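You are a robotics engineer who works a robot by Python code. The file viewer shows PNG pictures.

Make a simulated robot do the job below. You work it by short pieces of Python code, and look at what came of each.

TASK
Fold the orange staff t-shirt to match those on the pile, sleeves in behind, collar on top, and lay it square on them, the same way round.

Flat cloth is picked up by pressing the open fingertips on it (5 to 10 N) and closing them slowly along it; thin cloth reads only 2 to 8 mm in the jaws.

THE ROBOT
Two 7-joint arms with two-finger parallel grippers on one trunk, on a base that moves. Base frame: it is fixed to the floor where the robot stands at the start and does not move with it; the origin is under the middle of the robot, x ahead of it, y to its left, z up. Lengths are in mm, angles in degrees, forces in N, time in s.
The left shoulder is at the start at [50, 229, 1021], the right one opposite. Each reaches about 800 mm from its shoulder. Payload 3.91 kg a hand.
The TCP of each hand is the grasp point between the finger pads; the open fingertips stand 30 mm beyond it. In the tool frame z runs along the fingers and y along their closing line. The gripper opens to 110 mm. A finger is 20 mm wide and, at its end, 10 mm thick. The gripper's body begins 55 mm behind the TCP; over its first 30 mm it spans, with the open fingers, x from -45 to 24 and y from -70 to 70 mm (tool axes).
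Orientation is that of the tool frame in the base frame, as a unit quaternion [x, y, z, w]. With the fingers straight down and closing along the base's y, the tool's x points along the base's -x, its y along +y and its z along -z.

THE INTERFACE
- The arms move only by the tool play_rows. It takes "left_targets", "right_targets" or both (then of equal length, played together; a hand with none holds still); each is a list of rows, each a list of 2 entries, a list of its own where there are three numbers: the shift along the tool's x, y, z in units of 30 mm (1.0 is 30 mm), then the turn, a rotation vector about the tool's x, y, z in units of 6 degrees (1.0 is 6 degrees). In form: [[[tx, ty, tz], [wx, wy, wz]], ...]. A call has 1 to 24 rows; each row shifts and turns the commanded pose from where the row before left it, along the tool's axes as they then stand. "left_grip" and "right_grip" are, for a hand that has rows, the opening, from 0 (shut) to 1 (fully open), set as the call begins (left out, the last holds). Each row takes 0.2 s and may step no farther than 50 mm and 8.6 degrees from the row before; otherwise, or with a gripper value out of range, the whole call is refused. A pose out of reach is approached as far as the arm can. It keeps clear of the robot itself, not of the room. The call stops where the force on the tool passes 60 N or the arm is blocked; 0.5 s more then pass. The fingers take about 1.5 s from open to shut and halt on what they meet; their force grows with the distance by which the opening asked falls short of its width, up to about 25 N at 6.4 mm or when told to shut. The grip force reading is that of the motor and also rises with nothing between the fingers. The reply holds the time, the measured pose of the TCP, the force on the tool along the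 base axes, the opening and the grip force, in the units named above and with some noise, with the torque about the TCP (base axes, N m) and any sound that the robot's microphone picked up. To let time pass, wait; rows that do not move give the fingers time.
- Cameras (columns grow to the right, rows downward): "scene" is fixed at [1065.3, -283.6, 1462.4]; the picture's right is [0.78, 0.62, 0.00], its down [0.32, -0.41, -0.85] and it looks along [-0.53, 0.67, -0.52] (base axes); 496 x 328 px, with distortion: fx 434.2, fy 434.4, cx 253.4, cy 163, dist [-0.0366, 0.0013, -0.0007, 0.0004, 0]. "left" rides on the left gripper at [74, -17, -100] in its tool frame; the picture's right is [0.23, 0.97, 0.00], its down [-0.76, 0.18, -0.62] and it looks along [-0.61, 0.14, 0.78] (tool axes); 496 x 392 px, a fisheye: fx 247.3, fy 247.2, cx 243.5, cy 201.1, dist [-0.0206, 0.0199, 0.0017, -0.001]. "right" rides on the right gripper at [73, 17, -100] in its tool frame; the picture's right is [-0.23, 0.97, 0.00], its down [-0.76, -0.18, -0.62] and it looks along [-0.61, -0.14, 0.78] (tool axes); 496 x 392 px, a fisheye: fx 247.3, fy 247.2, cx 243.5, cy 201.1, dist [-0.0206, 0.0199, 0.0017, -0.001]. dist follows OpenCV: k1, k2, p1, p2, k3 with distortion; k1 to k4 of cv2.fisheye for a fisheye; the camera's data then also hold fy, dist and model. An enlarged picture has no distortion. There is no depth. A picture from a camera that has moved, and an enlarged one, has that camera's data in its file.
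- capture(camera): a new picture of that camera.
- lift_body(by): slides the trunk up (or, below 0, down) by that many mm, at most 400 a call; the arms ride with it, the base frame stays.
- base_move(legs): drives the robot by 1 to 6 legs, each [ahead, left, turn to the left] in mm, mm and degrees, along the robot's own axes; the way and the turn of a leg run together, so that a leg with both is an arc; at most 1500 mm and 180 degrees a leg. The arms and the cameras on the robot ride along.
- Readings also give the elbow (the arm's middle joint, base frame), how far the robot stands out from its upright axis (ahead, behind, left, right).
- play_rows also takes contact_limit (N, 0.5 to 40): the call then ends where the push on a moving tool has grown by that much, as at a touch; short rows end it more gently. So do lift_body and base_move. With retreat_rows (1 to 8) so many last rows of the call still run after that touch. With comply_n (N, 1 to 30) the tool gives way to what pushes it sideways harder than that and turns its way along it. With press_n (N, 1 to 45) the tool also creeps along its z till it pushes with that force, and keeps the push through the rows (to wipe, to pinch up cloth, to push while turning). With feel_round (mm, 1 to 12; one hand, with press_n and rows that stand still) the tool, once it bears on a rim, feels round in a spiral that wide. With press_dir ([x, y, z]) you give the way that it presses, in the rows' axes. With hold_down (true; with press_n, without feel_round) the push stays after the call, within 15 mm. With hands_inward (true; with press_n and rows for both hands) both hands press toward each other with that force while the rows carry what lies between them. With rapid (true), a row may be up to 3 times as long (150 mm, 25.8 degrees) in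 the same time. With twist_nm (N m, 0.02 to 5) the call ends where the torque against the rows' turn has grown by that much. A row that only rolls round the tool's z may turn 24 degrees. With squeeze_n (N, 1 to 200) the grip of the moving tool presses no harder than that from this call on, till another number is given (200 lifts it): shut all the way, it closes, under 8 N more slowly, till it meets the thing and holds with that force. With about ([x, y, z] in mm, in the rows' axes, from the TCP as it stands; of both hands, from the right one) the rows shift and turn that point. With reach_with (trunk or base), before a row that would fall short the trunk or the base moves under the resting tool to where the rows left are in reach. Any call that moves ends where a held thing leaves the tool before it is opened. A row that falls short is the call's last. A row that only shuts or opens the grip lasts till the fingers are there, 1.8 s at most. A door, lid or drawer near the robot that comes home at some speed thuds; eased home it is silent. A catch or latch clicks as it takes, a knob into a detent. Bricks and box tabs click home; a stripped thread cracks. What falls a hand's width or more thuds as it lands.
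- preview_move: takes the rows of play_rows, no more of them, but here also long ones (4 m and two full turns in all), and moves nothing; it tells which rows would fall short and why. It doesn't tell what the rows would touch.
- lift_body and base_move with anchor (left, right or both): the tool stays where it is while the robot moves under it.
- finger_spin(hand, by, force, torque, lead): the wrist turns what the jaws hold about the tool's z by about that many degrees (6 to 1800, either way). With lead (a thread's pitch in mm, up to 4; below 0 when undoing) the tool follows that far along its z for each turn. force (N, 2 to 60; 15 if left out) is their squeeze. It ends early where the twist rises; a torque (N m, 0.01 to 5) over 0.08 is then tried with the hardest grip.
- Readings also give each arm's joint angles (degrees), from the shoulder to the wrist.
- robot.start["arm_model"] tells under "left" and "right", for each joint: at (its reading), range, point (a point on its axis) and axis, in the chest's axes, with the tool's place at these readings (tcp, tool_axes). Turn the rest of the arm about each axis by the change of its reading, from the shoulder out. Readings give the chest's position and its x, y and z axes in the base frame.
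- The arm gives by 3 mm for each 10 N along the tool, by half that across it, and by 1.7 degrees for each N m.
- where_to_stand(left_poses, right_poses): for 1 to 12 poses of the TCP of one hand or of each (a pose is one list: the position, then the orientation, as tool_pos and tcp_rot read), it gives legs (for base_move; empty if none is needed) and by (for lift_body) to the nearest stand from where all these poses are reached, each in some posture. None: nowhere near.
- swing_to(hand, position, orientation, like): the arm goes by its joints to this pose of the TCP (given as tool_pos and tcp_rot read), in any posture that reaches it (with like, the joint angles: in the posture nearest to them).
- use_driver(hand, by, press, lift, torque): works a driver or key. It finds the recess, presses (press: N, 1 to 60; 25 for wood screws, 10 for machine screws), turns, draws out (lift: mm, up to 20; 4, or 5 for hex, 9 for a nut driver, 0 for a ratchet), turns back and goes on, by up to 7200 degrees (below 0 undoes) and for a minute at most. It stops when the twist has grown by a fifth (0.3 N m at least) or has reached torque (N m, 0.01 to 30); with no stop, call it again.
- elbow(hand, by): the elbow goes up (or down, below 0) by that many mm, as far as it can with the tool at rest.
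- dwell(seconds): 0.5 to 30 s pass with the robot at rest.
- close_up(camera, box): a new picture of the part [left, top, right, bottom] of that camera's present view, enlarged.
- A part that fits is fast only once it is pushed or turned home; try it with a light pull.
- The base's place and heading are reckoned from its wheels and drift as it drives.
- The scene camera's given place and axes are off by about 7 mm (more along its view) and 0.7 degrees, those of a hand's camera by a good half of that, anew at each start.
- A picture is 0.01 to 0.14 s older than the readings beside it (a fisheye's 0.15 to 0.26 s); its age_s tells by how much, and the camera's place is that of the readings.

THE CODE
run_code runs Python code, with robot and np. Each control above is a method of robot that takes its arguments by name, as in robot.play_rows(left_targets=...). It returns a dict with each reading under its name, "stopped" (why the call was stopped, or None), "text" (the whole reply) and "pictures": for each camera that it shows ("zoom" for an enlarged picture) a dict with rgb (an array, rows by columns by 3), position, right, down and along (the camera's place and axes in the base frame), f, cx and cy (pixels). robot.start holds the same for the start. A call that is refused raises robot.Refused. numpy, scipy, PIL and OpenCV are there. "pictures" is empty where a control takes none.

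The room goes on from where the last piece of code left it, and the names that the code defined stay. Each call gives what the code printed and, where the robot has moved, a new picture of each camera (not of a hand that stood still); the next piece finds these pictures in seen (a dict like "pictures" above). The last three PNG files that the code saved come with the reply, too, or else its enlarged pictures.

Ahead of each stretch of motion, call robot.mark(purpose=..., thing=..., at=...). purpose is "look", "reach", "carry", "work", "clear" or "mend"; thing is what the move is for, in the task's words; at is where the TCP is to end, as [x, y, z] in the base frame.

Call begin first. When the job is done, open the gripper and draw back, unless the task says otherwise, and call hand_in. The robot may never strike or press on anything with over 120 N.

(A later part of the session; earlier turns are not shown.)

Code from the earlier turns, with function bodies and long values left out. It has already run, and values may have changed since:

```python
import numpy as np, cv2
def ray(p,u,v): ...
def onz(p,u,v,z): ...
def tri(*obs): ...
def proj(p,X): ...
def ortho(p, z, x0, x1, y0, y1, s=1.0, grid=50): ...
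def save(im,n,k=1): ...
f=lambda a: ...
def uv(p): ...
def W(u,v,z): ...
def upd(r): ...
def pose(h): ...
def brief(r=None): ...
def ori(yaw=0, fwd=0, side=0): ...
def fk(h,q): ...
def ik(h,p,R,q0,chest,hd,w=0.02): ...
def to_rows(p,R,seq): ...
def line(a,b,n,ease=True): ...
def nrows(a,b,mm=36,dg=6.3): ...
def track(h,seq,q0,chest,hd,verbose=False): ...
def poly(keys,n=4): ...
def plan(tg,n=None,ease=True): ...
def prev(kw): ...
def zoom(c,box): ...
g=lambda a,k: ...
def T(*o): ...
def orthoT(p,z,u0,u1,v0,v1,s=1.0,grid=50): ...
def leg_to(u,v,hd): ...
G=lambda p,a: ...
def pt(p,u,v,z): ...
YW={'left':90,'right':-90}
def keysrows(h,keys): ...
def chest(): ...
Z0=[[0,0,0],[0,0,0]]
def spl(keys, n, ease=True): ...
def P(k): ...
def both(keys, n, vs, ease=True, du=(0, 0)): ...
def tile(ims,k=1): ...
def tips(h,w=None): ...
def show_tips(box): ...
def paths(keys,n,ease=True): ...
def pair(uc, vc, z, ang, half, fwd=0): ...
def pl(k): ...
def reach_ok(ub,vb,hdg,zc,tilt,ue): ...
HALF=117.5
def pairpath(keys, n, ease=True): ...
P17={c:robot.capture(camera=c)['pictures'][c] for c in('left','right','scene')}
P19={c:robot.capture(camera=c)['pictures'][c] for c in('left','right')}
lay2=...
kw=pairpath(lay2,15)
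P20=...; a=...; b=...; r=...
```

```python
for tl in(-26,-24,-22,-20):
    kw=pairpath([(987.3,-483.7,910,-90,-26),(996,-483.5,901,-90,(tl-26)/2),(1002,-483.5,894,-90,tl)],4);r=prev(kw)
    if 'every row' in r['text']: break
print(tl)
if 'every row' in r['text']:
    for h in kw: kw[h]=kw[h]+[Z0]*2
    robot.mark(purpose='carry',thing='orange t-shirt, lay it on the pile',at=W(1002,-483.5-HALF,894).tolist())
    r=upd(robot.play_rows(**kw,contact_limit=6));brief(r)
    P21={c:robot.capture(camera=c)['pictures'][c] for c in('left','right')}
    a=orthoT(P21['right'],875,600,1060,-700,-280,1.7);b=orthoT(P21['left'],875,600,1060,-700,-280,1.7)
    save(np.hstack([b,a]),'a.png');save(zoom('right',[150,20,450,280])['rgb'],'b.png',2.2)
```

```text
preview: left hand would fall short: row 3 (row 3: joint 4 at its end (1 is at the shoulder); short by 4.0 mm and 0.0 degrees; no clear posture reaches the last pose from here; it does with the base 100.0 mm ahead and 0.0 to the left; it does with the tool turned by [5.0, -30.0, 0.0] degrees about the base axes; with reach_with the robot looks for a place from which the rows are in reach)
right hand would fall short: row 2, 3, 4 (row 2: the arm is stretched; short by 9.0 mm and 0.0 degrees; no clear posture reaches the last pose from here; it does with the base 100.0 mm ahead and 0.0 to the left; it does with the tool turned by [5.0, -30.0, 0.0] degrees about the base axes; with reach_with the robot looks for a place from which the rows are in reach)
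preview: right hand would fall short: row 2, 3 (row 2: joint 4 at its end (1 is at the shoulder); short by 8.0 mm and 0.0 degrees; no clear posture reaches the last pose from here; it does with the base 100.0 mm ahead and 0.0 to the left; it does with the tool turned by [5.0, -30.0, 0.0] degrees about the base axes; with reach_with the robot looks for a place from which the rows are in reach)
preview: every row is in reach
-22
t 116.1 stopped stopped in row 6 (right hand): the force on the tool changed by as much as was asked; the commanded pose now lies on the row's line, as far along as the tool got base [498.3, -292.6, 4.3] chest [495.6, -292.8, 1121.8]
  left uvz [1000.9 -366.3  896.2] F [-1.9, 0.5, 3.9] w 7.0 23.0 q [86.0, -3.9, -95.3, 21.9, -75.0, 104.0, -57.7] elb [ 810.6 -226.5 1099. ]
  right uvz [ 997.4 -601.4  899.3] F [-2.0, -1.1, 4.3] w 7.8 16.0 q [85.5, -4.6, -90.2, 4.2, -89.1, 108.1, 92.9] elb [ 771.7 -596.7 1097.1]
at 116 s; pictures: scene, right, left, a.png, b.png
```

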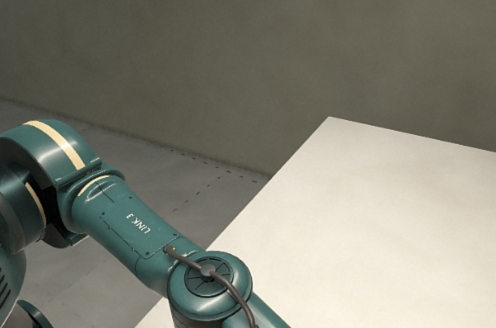

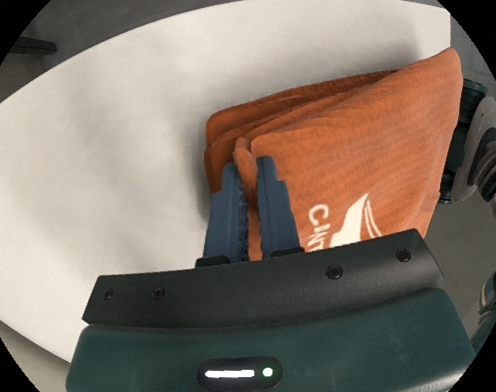

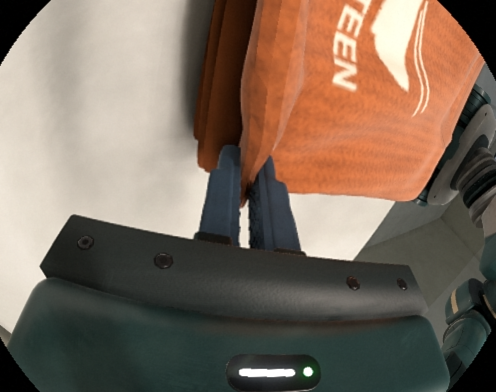

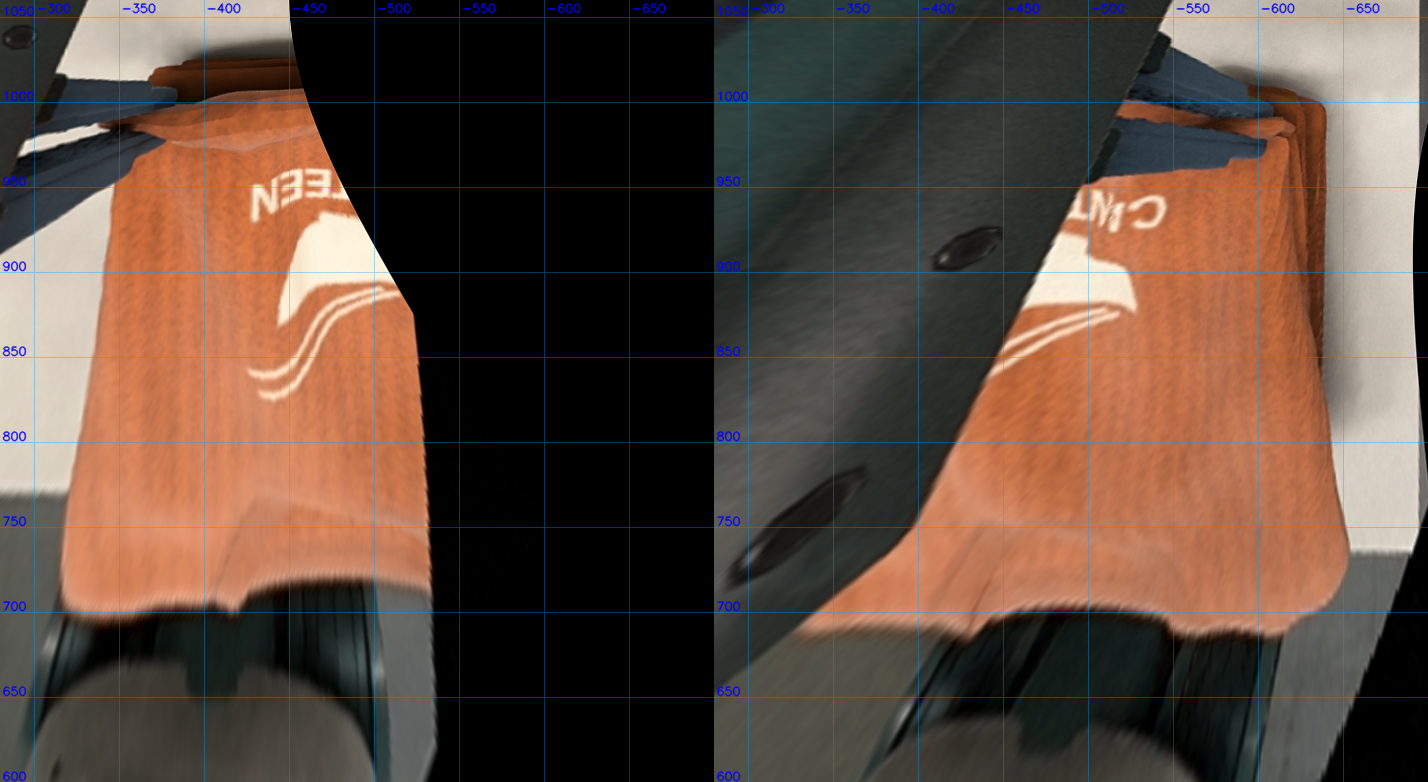

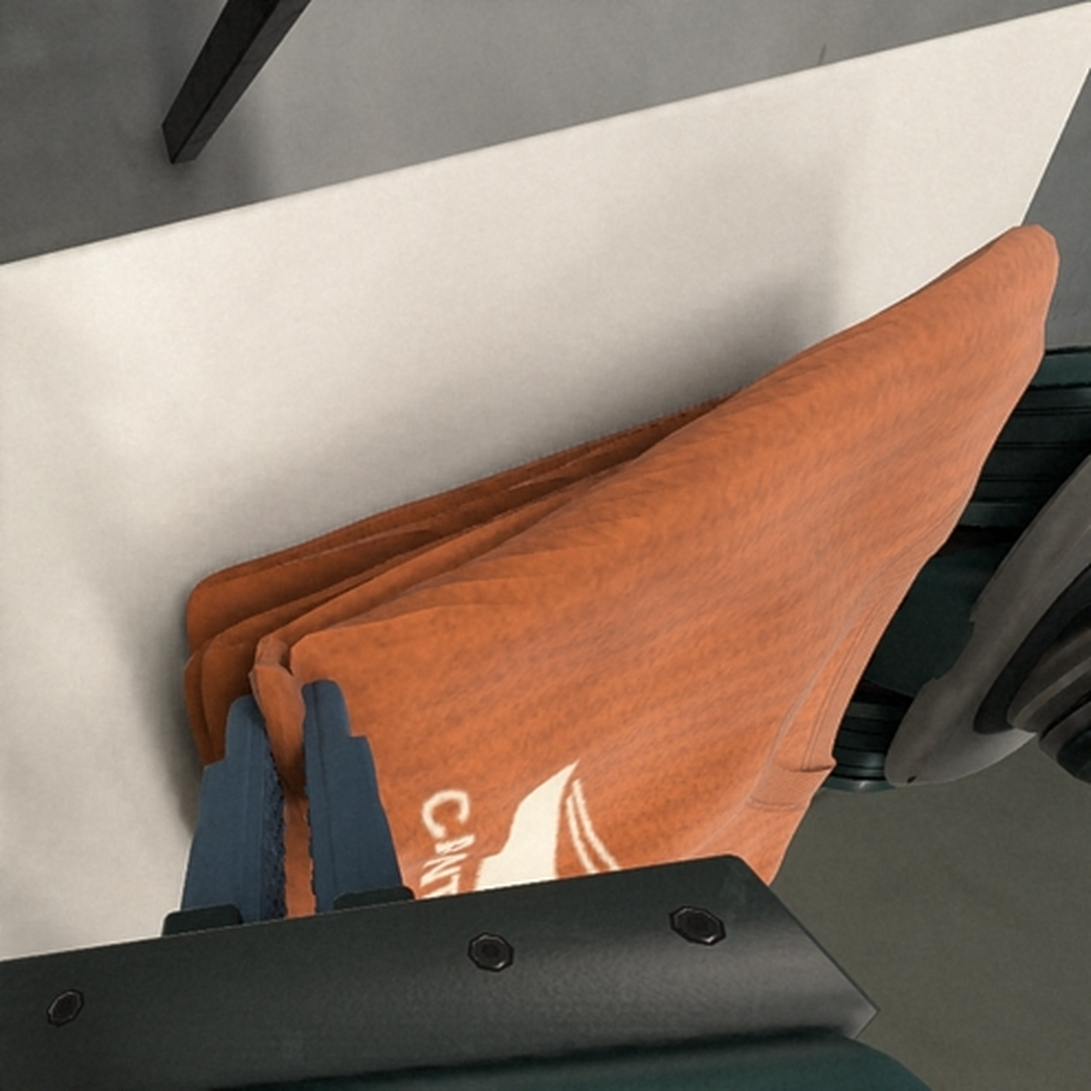

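```python
kw=pairpath([(999,-483.8,898,-90,-22),(1002,-483.8,903,-90,-20)],2);r=prev(kw)
out=[(1002,-483.8,903,-90,-20),(1011,-483.8,926,-90,-14),(1018,-483.8,952,-90,-7),(1005,-483.8,1000,-90,-2),(950,-483.8,1065,-90,0),(900,-483.8,1090,-90,0)]
r2=prev(pairpath(out,10))
if 'every row' in r['text'] and 'every row' in r2['text']:
    robot.mark(purpose='clear',thing='orange t-shirt on the pile',at=W(900,-483.8-HALF,1090).tolist())
    r=upd(robot.play_rows(**kw));brief(r)
    kw=pairpath(out,12)
    for h in kw: kw[h]=[Z0]*3+kw[h]+[Z0]
    r=upd(robot.play_rows(**kw,left_grip=0.33,right_grip=0.33));brief(r)
    P22={c:robot.capture(camera=c)['pictures'][c] for c in('left','right')}
    a=orthoT(P22['right'],878,600,1060,-700,-280,1.7);b=orthoT(P22['left'],878,600,1060,-700,-280,1.7)
    save(np.hstack([b,a]),'a.png');save(zoom('right',[130,20,420,280])['rgb'],'b.png',2.4);save(zoom('left',[110,0,400,200])['rgb'],'c.png',2.4)
```

```text
preview: every row is in reach
preview: every row is in reach
t 117.1 stopped None base [498.3, -292.6, 4.4] chest [496.2, -292.8, 1122.7]
  left uvz [1002.5 -365.9  902. ] F [-0.2, 0.6, 1.1] w 7.0 22.7 q [87.4, 0.2, -96.0, 30.9, -74.4, 100.9, -52.9] elb [ 815.6 -205.  1107. ]
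  right uvz [1003.2 -601.4  901. ] F [0.0, 0.2, 1.9] w 7.4 15.2 q [86.1, 3.5, -90.9, 20.6, -86.1, 105.3, 101.8] elb [ 770.9 -641.1 1100.7]
t 121.2 stopped None base [498.3, -292.6, 4.4] chest [496.7, -292.6, 1122.8]
  left uvz [ 900.5 -366.5 1090. ] F [0.1, 0.0, 0.1] w 35.9 0.1 q [109.9, 21.4, -88.5, 86.8, -71.8, 99.3, -17.0] elb [ 795.9  -88.6 1224. ]
  right uvz [ 900.6 -600.9 1090. ] F [-0.1, 0.2, 0.2] w 36.3 0.1 q [109.9, 36.6, -90.0, 88.3, -74.2, 102.2, 137.3] elb [ 688.3 -802.9 1212. ]
at 121 s; pictures: scene, right, left, a.png, b.png, c.png
```

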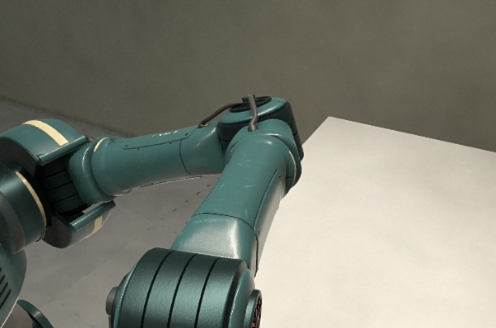

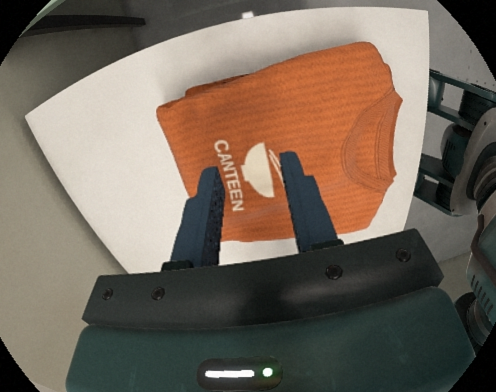

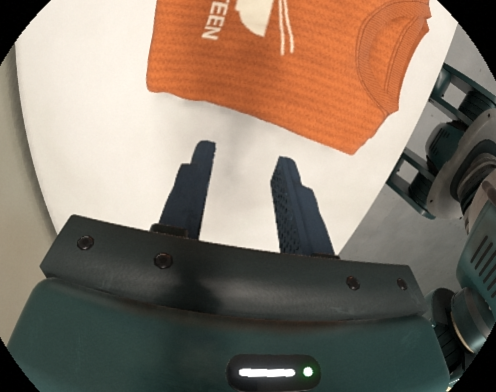

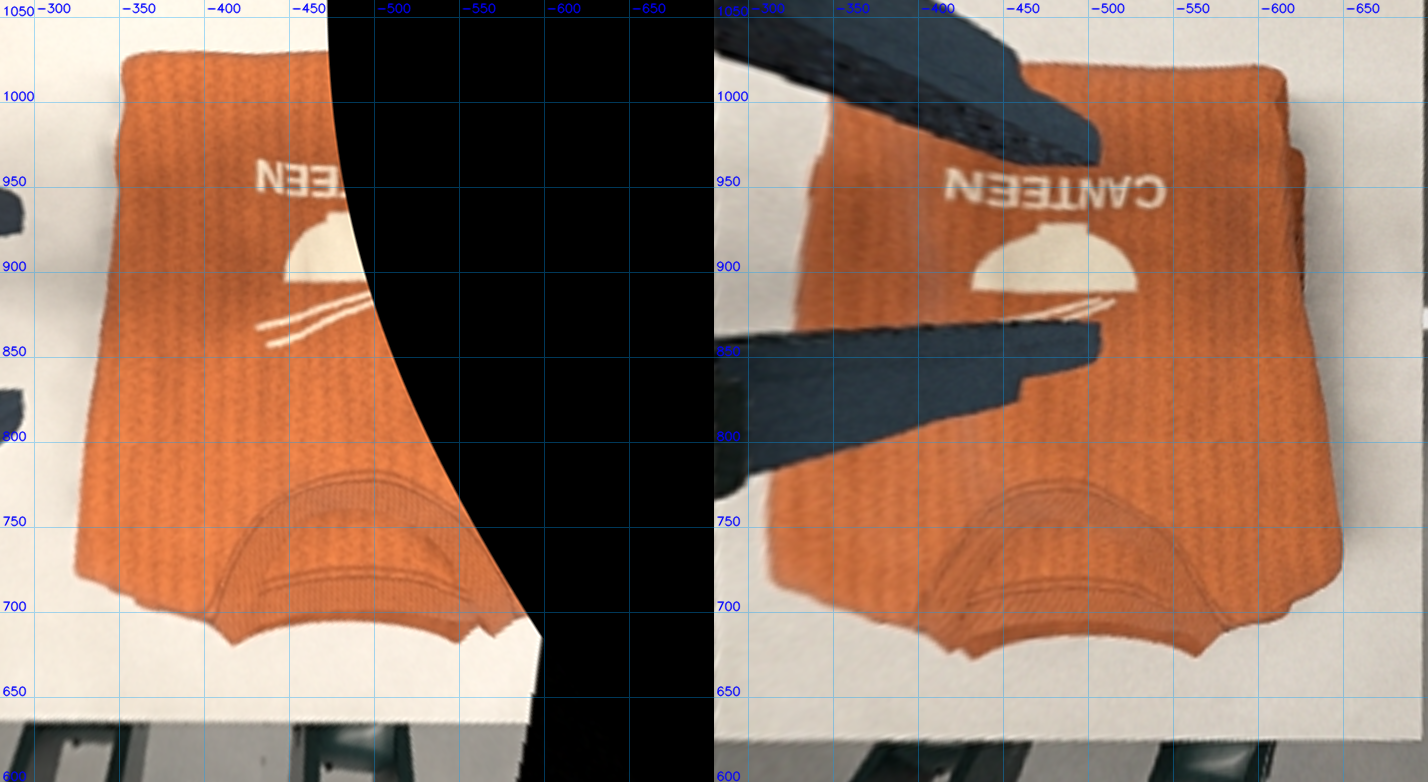

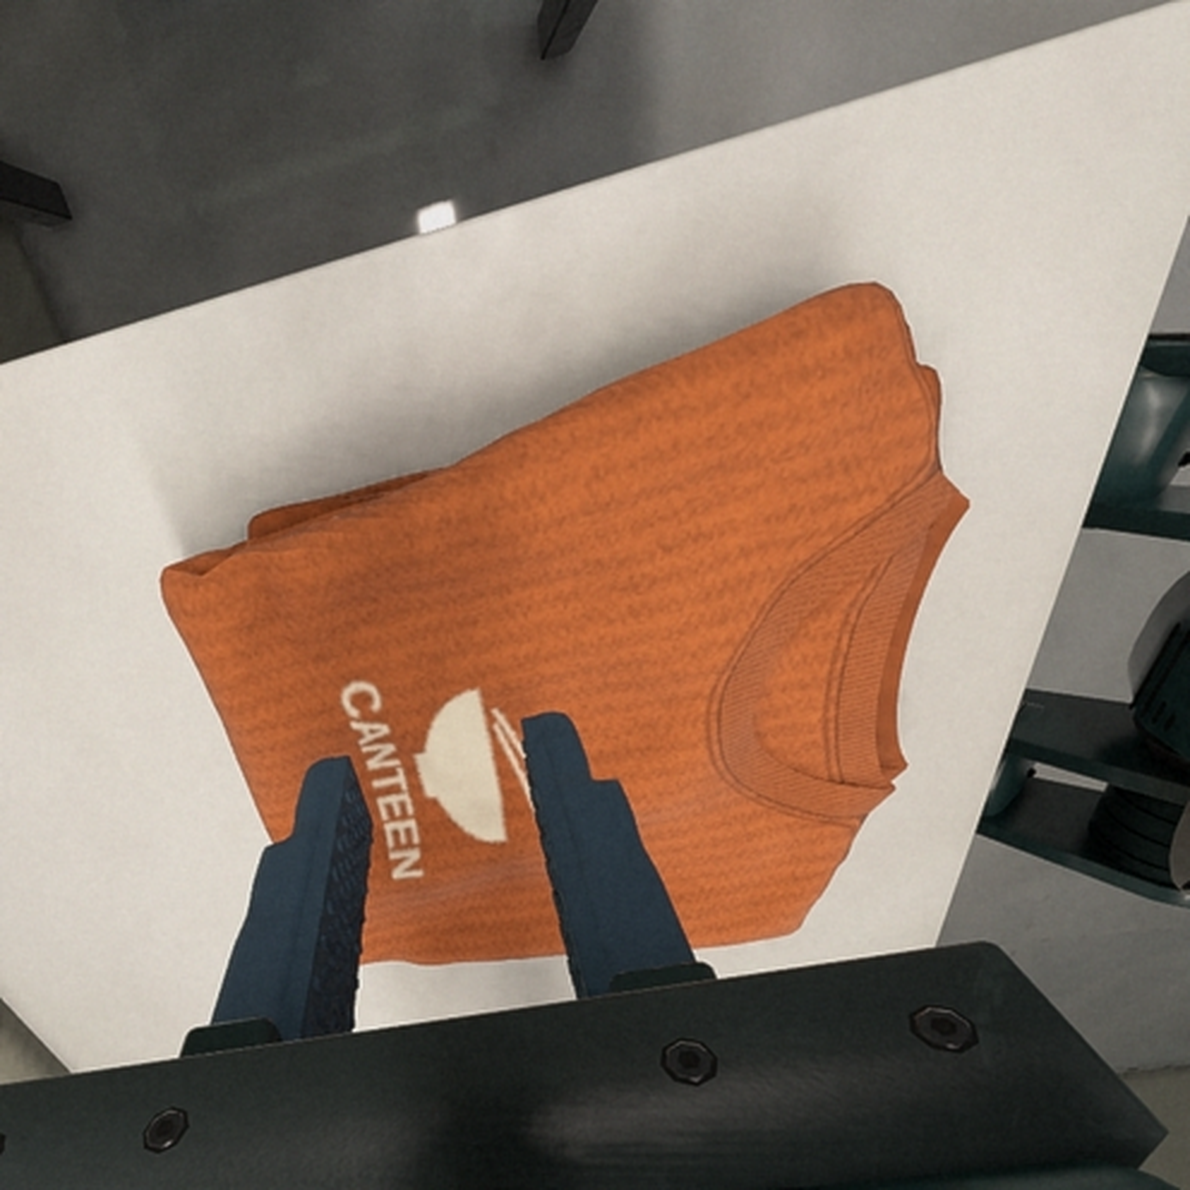

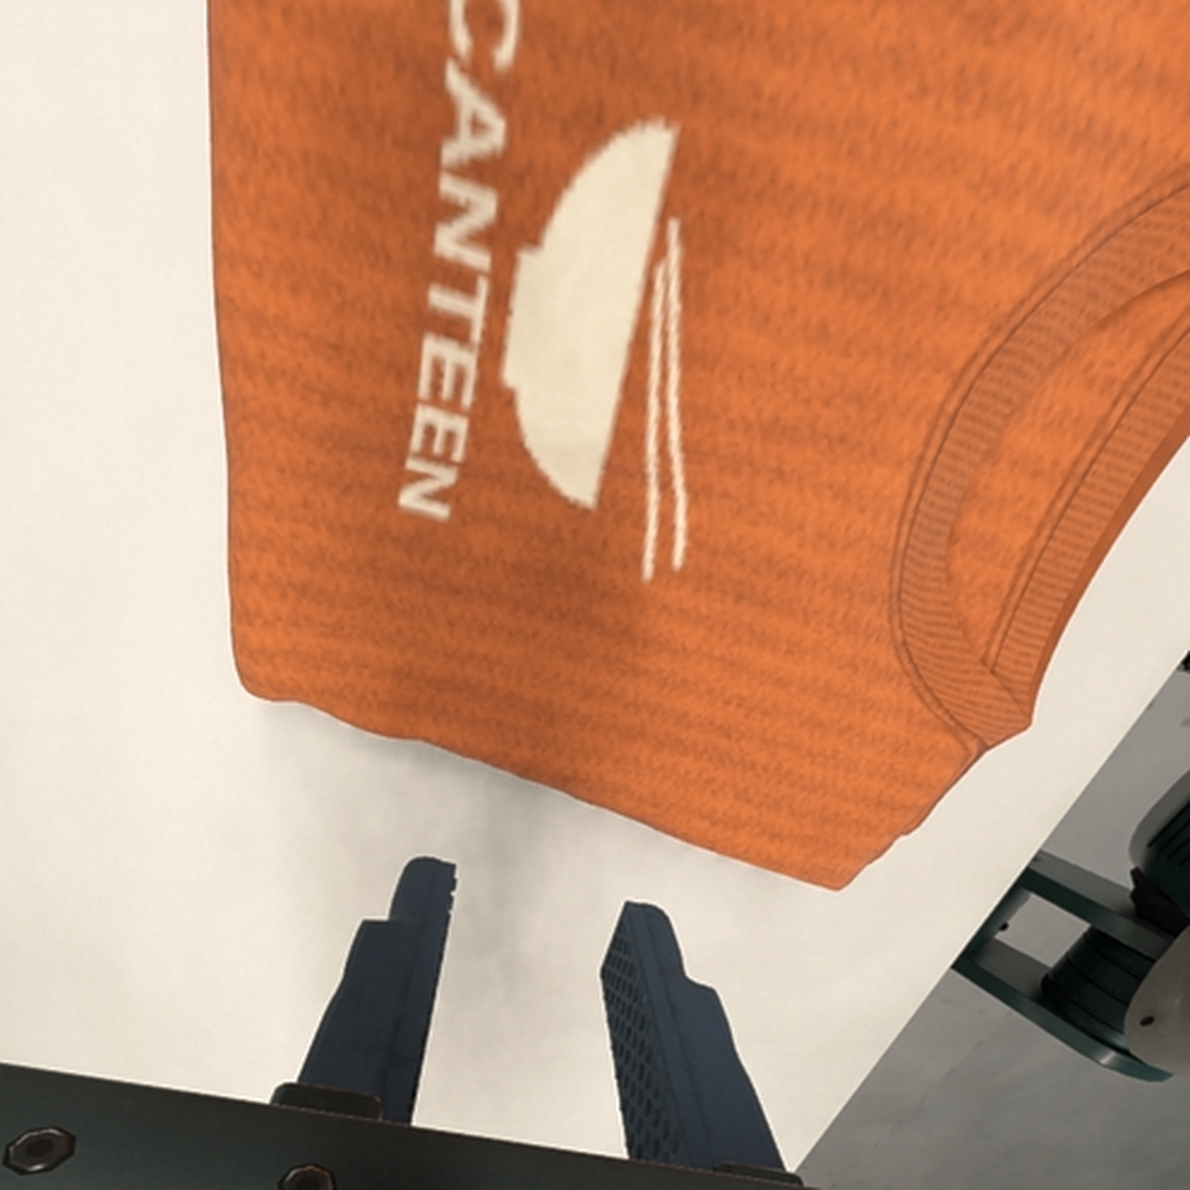

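```python
print('L shoulder',T((P22['left'],353,154),pt(P21['left'],708,-318,875),pt(P20['left'],712,-326,880)))
print('L shoulder w R',T((P22['left'],353,154),pt(P22['right'],718,-313,878)))
print('R shoulder',T(pt(P22['right'],733,-649,878),pt(P21['right'],733,-653,875),pt(P20['right'],740,-653,880)))
print('bowl L',T(pt(P22['left'],895,-447,878),pt(P22['right'],890,-432,878)))
print('text N',T(pt(P22['left'],966,-431,878),pt(P22['right'],960,-416,878)))
print('collar bottom',T(pt(P22['left'],783,-497,878),pt(P22['right'],777,-485,878)))
def edges(p,z,side):
    im=orthoT(p,z,640,1060,-700,-280,1,0).astype(int);m=(im[...,0]-im[...,2]>45)&(im[...,0]>90);o=[]
    for u in(730,750,780,810,850,900,950,1000):
        c=np.where(m[1060-u])[0];o.append((u,int(-280-(c.min() if side=='L' else c.max())) if len(c) else None))
    return o
print('left edge',edges(P22['left'],880,'L'));print('right edge',edges(P22['right'],880,'R'))
print('pile left',edges(P17['left'],855,'L'));print('pile right',edges(P17['right'],855,'R'))
print('pile left 19',edges(P19['left'],855,'L'));print('pile right 19',edges(P19['right'],855,'R'))
save(tile([zoom('right',[320,25,420,125])['rgb'],zoom('left',[310,70,410,170])['rgb']]),'a.png',1.5)
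```

```text
L shoulder (array([ 723.9, -327. ,  881.9]), [0.3, 3.6, 3.3])
L shoulder w R (array([ 727.6, -330.3,  891.6]), [2.1, 2.1])
R shoulder (array([ 731.5, -651.3,  875.2]), [2.5, 1.8, 1.2])
bowl L (array([ 892.9, -446.2,  895.6]), [3.3, 3.3])
text N (array([ 959.4, -431.1,  896.3]), [3.8, 3.8])
collar bottom (array([ 785.2, -494.4,  891.6]), [3.4, 3.4])
left edge [(730, -323), (750, -325), (780, -327), (810, -330), (850, -337), (900, -344), (950, -349), (1000, -353)]
right edge [(730, -649), (750, -649), (780, -645), (810, -641), (850, -634), (900, -627), (950, -627), (1000, -618)]
pile left [(730, -347), (750, -348), (780, -347), (810, -347), (850, -349), (900, -349), (950, -346), (1000, -352)]
pile right [(730, -614), (750, -615), (780, -614), (810, -616), (850, -616), (900, -617), (950, -617), (1000, -598)]
pile left 19 [(730, -312), (750, -280), (780, -289), (810, -301), (850, -352), (900, -352), (950, -348), (1000, -351)]
pile right 19 [(730, -633), (750, -628), (780, -620), (810, -621), (850, -622), (900, -623), (950, -624), (1000, -603)]
at 121 s; pictures: a.png
```

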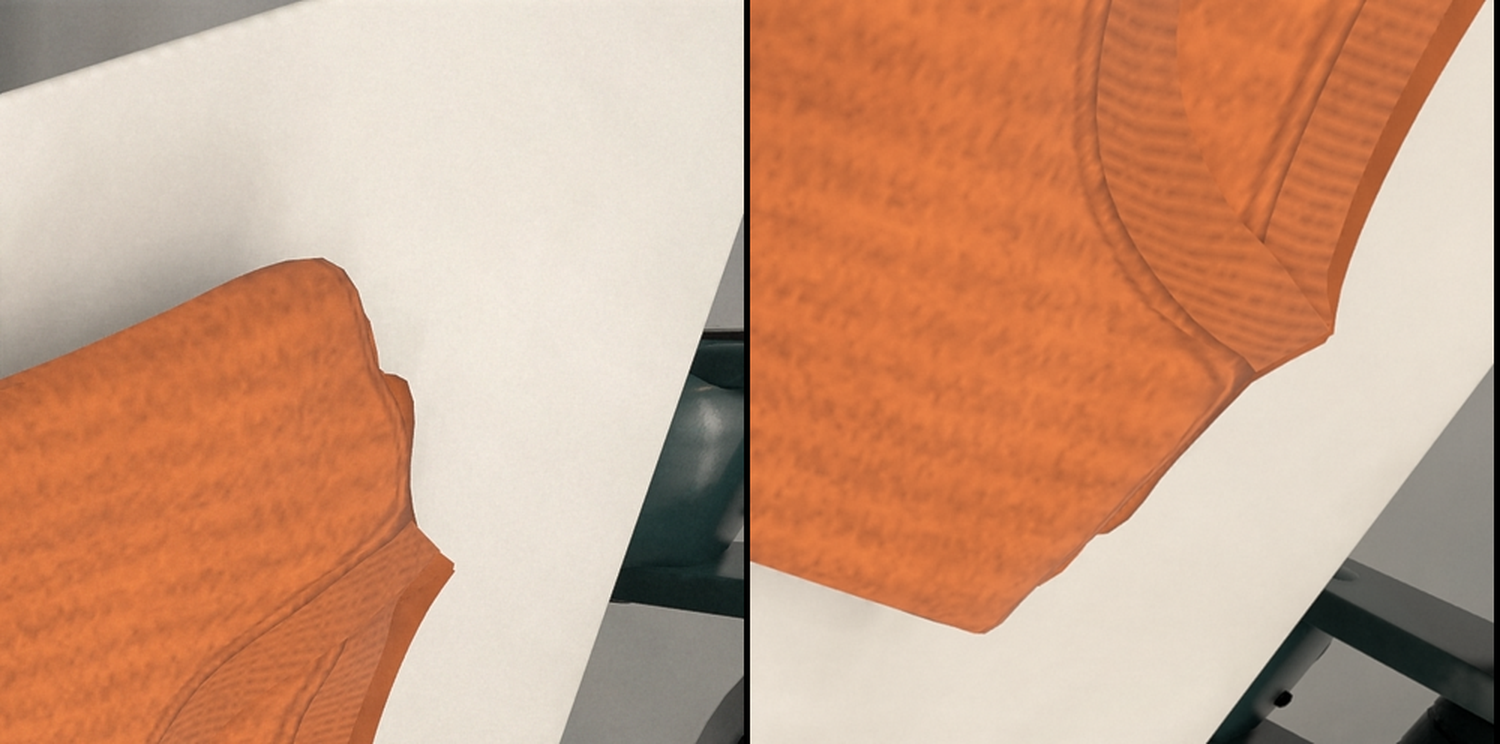

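```python
kk={'left':[(900.5,-366.5,1090,90,0,0),(830,-318,1000,90,0,0),(785,-300,930,90,0,0),(778,-304,900,90,0,0)],
    'right':[(900.6,-601,1090,-270,0,0),(830,-658,1000,-270,0,0),(788,-679,930,-270,0,0),(782,-676,900,-270,0,0)]}
kw=paths(kk,9);r=prev(kw)
if 'every row' in r['text']:
    robot.mark(purpose='reach',thing='orange t-shirt, shoulders that overhang the pile',at=W(782,-676,900).tolist())
    r=upd(robot.play_rows(**kw,left_grip=0.5,right_grip=0.5));brief(r)
    P23={c:robot.capture(camera=c)['pictures'][c] for c in('left','right')}
    kk={'left':[(778,-304,900,90,0,0),(778,-346,898,90,0,0)],'right':[(782,-676,900,-270,0,0),(782,-629,898,-270,0,0)]}
    kw=paths(kk,8,ease=False)
    for h in kw: kw[h]=kw[h]+[Z0]
    robot.mark(purpose='work',thing='orange t-shirt, square the shoulders with the pile',at=W(782,-629,898).tolist())
    r=upd(robot.play_rows(**kw,contact_limit=4));brief(r)
    P24={c:robot.capture(camera=c)['pictures'][c] for c in('left','right')}
    save(tile([P23['left']['rgb'],P23['right']['rgb']]),'a.png',1.5)
    save(zoom('right',[90,50,430,290])['rgb'],'b.png',2.4);save(zoom('left',[80,20,420,260])['rgb'],'c.png',2.4)
```

```text
preview: every row is in reach
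t 123.4 stopped None base [498.3, -292.6, 4.4] chest [496.6, -292.7, 1119.1]
  left uvz [ 777.3 -304.3  900.3] F [0.2, 0.3, 0.4] w 55.0 0.0 q [94.5, 37.7, -100.9, 126.9, -92.0, 81.6, 4.8] elb [ 783.2   -8.  1135.8]
  right uvz [ 781.4 -676.3  900.8] F [-0.4, 0.0, 0.2] w 55.4 0.0 q [94.4, 65.1, -100.9, 122.9, -92.5, 83.5, 141.6] elb [ 581.  -896.4 1127.2]
t 125.7 stopped None base [498.2, -292.5, 4.4] chest [496.6, -292.7, 1119.1]
  left uvz [ 777.7 -345.5  898.8] F [0.2, 1.1, 0.9] w 55.0 0.1 q [93.4, 29.2, -99.6, 121.9, -91.5, 81.9, 8.7] elb [ 802.3  -49.  1133.2]
  right uvz [ 782.4 -629.1  898.6] F [0.0, -0.3, 0.2] w 55.4 0.0 q [93.0, 57.5, -99.8, 123.8, -92.6, 83.1, 150.6] elb [ 618.  -877.7 1125. ]
at 126 s; pictures: scene, right, left, a.png, b.png, c.png
```

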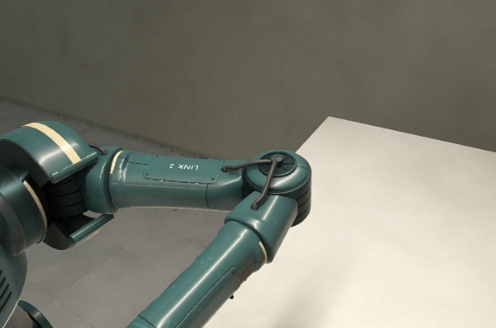

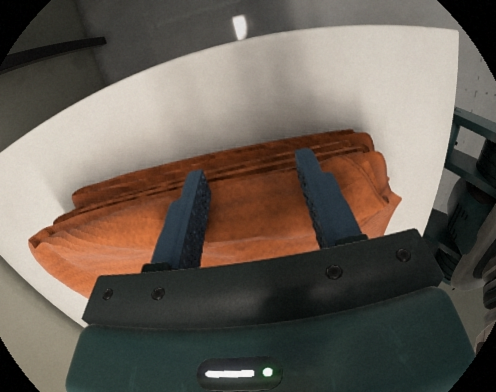

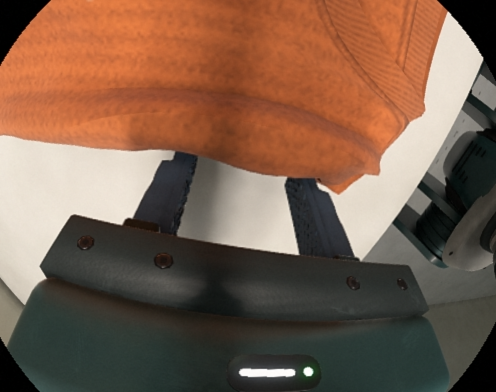

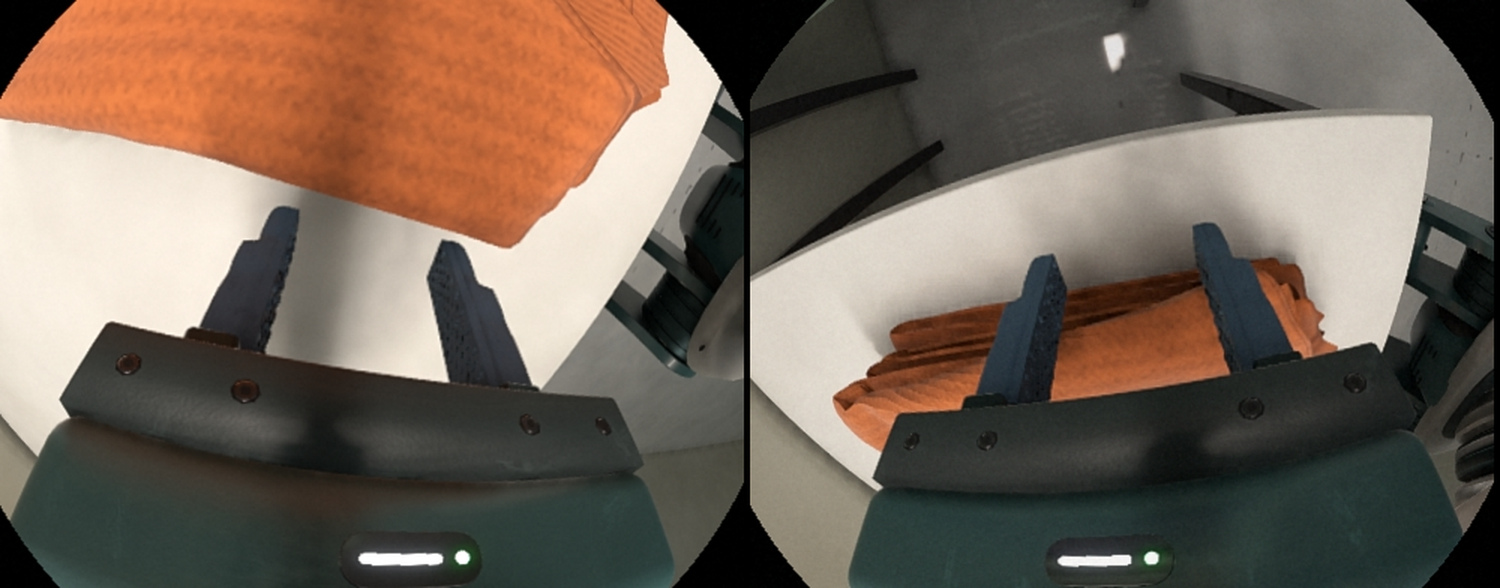

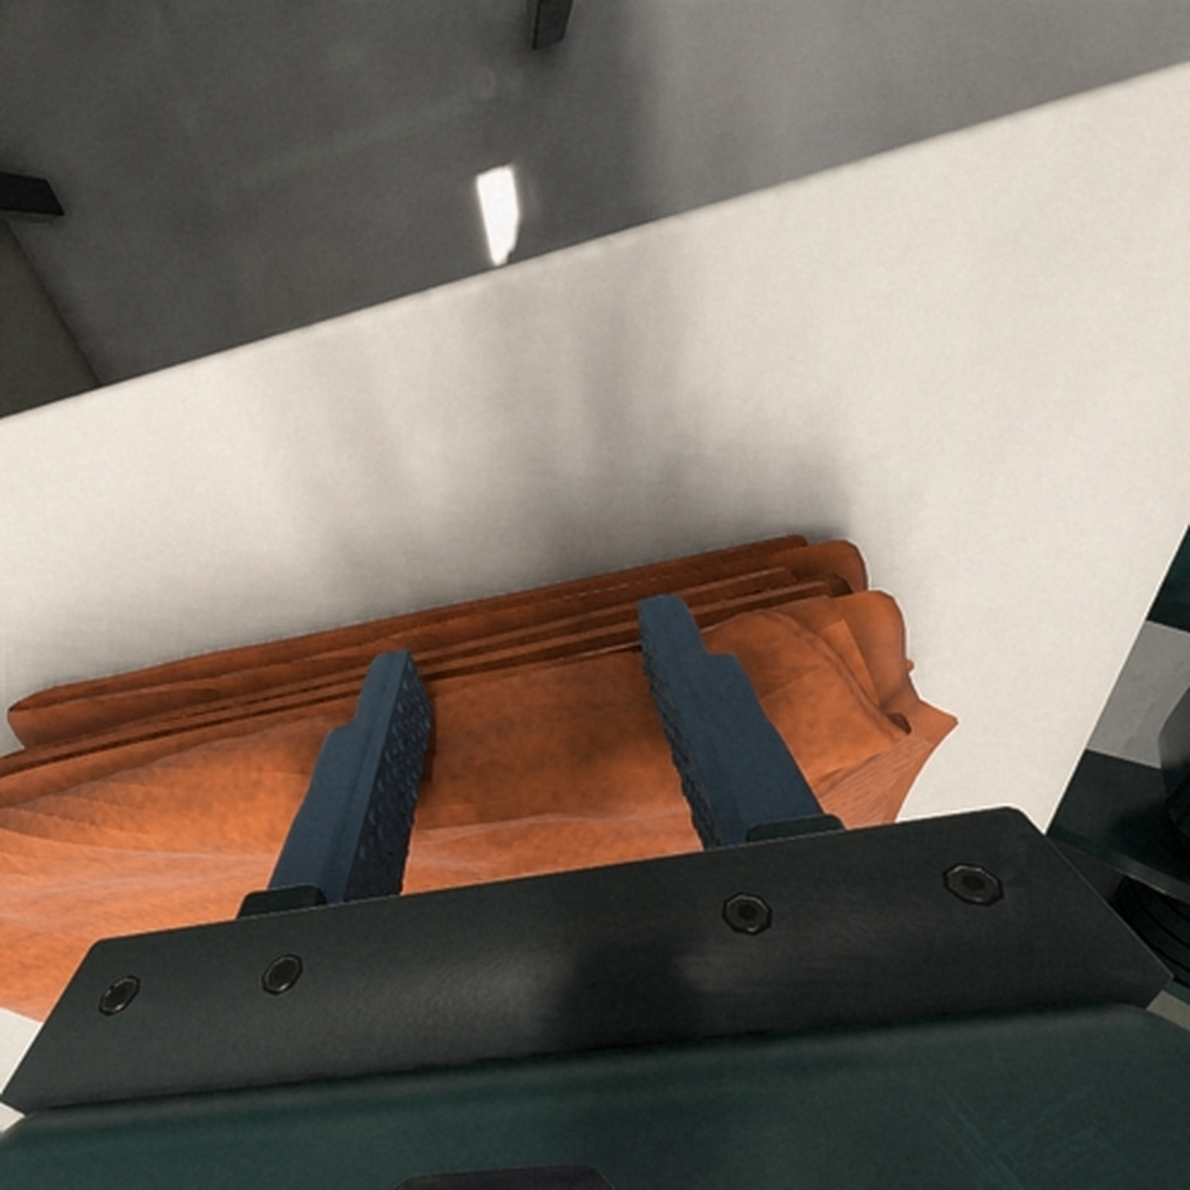

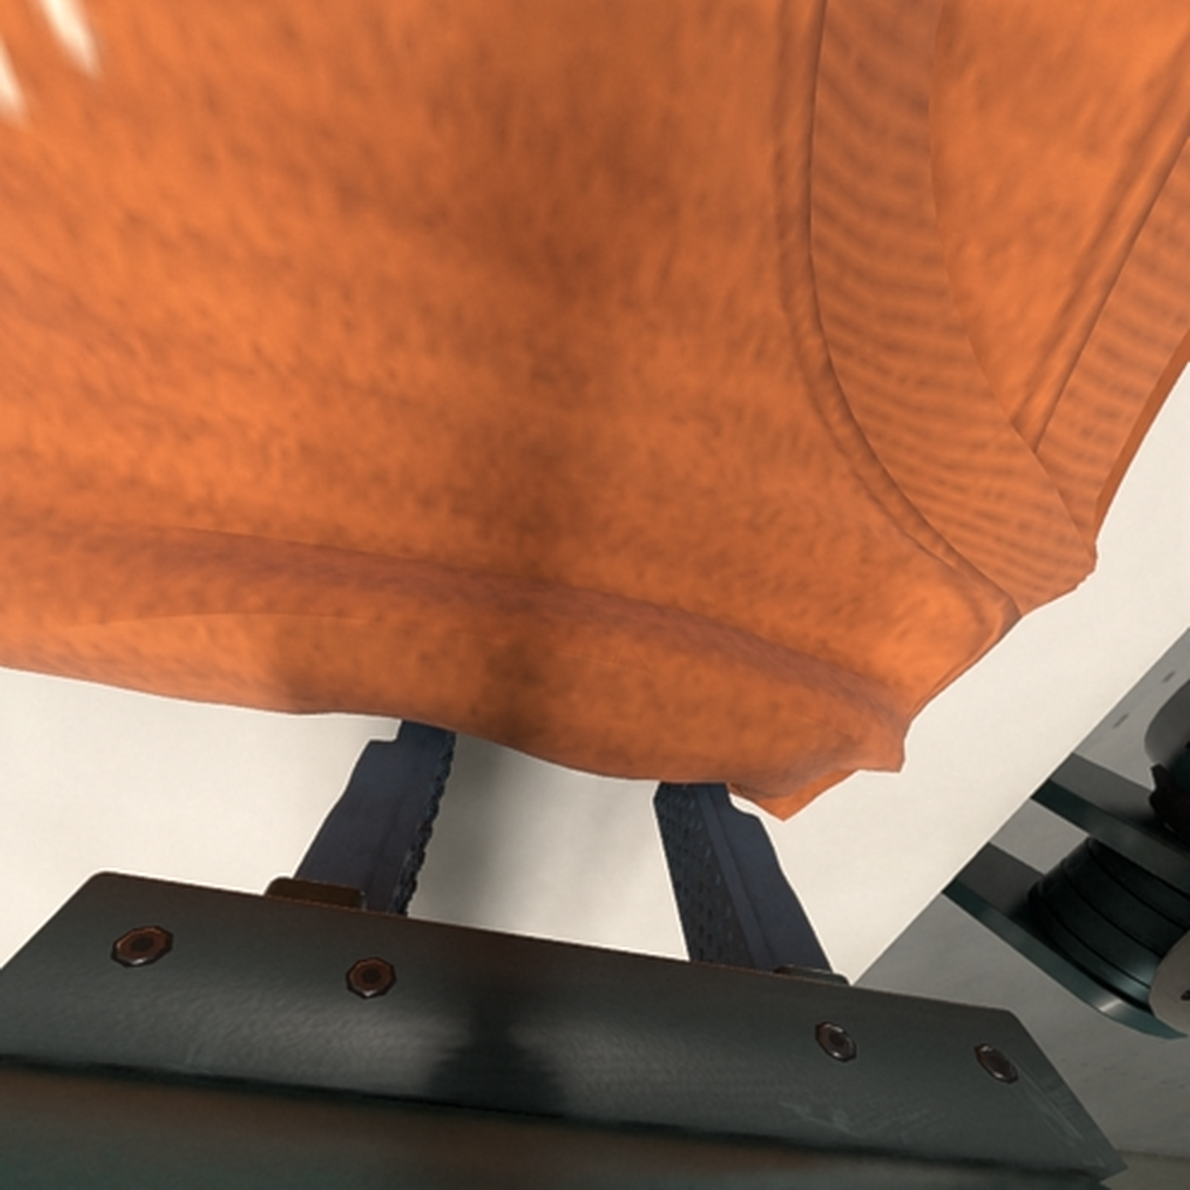

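```python
kk={'left':[(777.7,-345.5,898.8,90,0,0),(778,-335,896,90,0,0),(778,-312,897,90,0,0),(785,-300,930,90,0,0),(820,-320,1020,90,0,0),(850,-350,1100,90,0,0)],
    'right':[(782.4,-629,898.6,-270,0,0),(782,-640,896,-270,0,0),(782,-665,897,-270,0,0),(788,-678,930,-270,0,0),(820,-655,1020,-270,0,0),(850,-620,1100,-270,0,0)]}
K={h:spl(kk[h][:3],4,False).tolist()+spl(kk[h][2:],9).tolist() for h in kk}
kw={h+'_targets':to_rows(*pose(h),[P(k) for k in K[h]])+[Z0] for h in K};r=prev(kw)
if 'every row' in r['text']:
    robot.mark(purpose='clear',thing='orange t-shirt on the pile',at=W(850,-620,1100).tolist())
    r=upd(robot.play_rows(**kw));brief(r)
    P25={c:robot.capture(camera=c)['pictures'][c] for c in('left','right')}
    a=orthoT(P25['right'],882,600,1060,-700,-280,1.7);b=orthoT(P25['left'],882,600,1060,-700,-280,1.7)
    save(np.hstack([b,a]),'a.png');rz25=zoom('right',[110,40,400,290]);lz25=zoom('left',[100,0,390,200]);save(rz25['rgb'],'b.png',2.4);save(lz25['rgb'],'c.png',2.4)
    print('left edge',edges(P25['left'],882,'L'));print('right edge',edges(P25['right'],882,'R'))
```

```text
preview: every row is in reach
t 128.8 stopped None base [498.2, -292.6, 4.3] chest [496.6, -292.6, 1122.4]
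  left uvz [ 850.  -349.9 1099.9] F [0.1, 0.2, 0.4] w 55.0 0.0 q [111.3, 26.6, -85.3, 99.1, -68.6, 100.2, -8.4] elb [ 786.6  -61.5 1227.9]
  right uvz [ 850.5 -620.2 1100.3] F [0.0, 0.3, 0.4] w 55.4 0.0 q [111.9, 44.8, -88.0, 99.8, -71.1, 104.3, 141.6] elb [ 656.3 -834.8 1210. ]
left edge [(730, -338), (750, -340), (780, -337), (810, -341), (850, -343), (900, -347), (950, -350), (1000, -353)]
right edge [(730, -635), (750, -632), (780, -629), (810, -628), (850, -629), (900, -629), (950, -630), (1000, -617)]
at 129 s; pictures: scene, right, left, a.png, b.png, c.png
```

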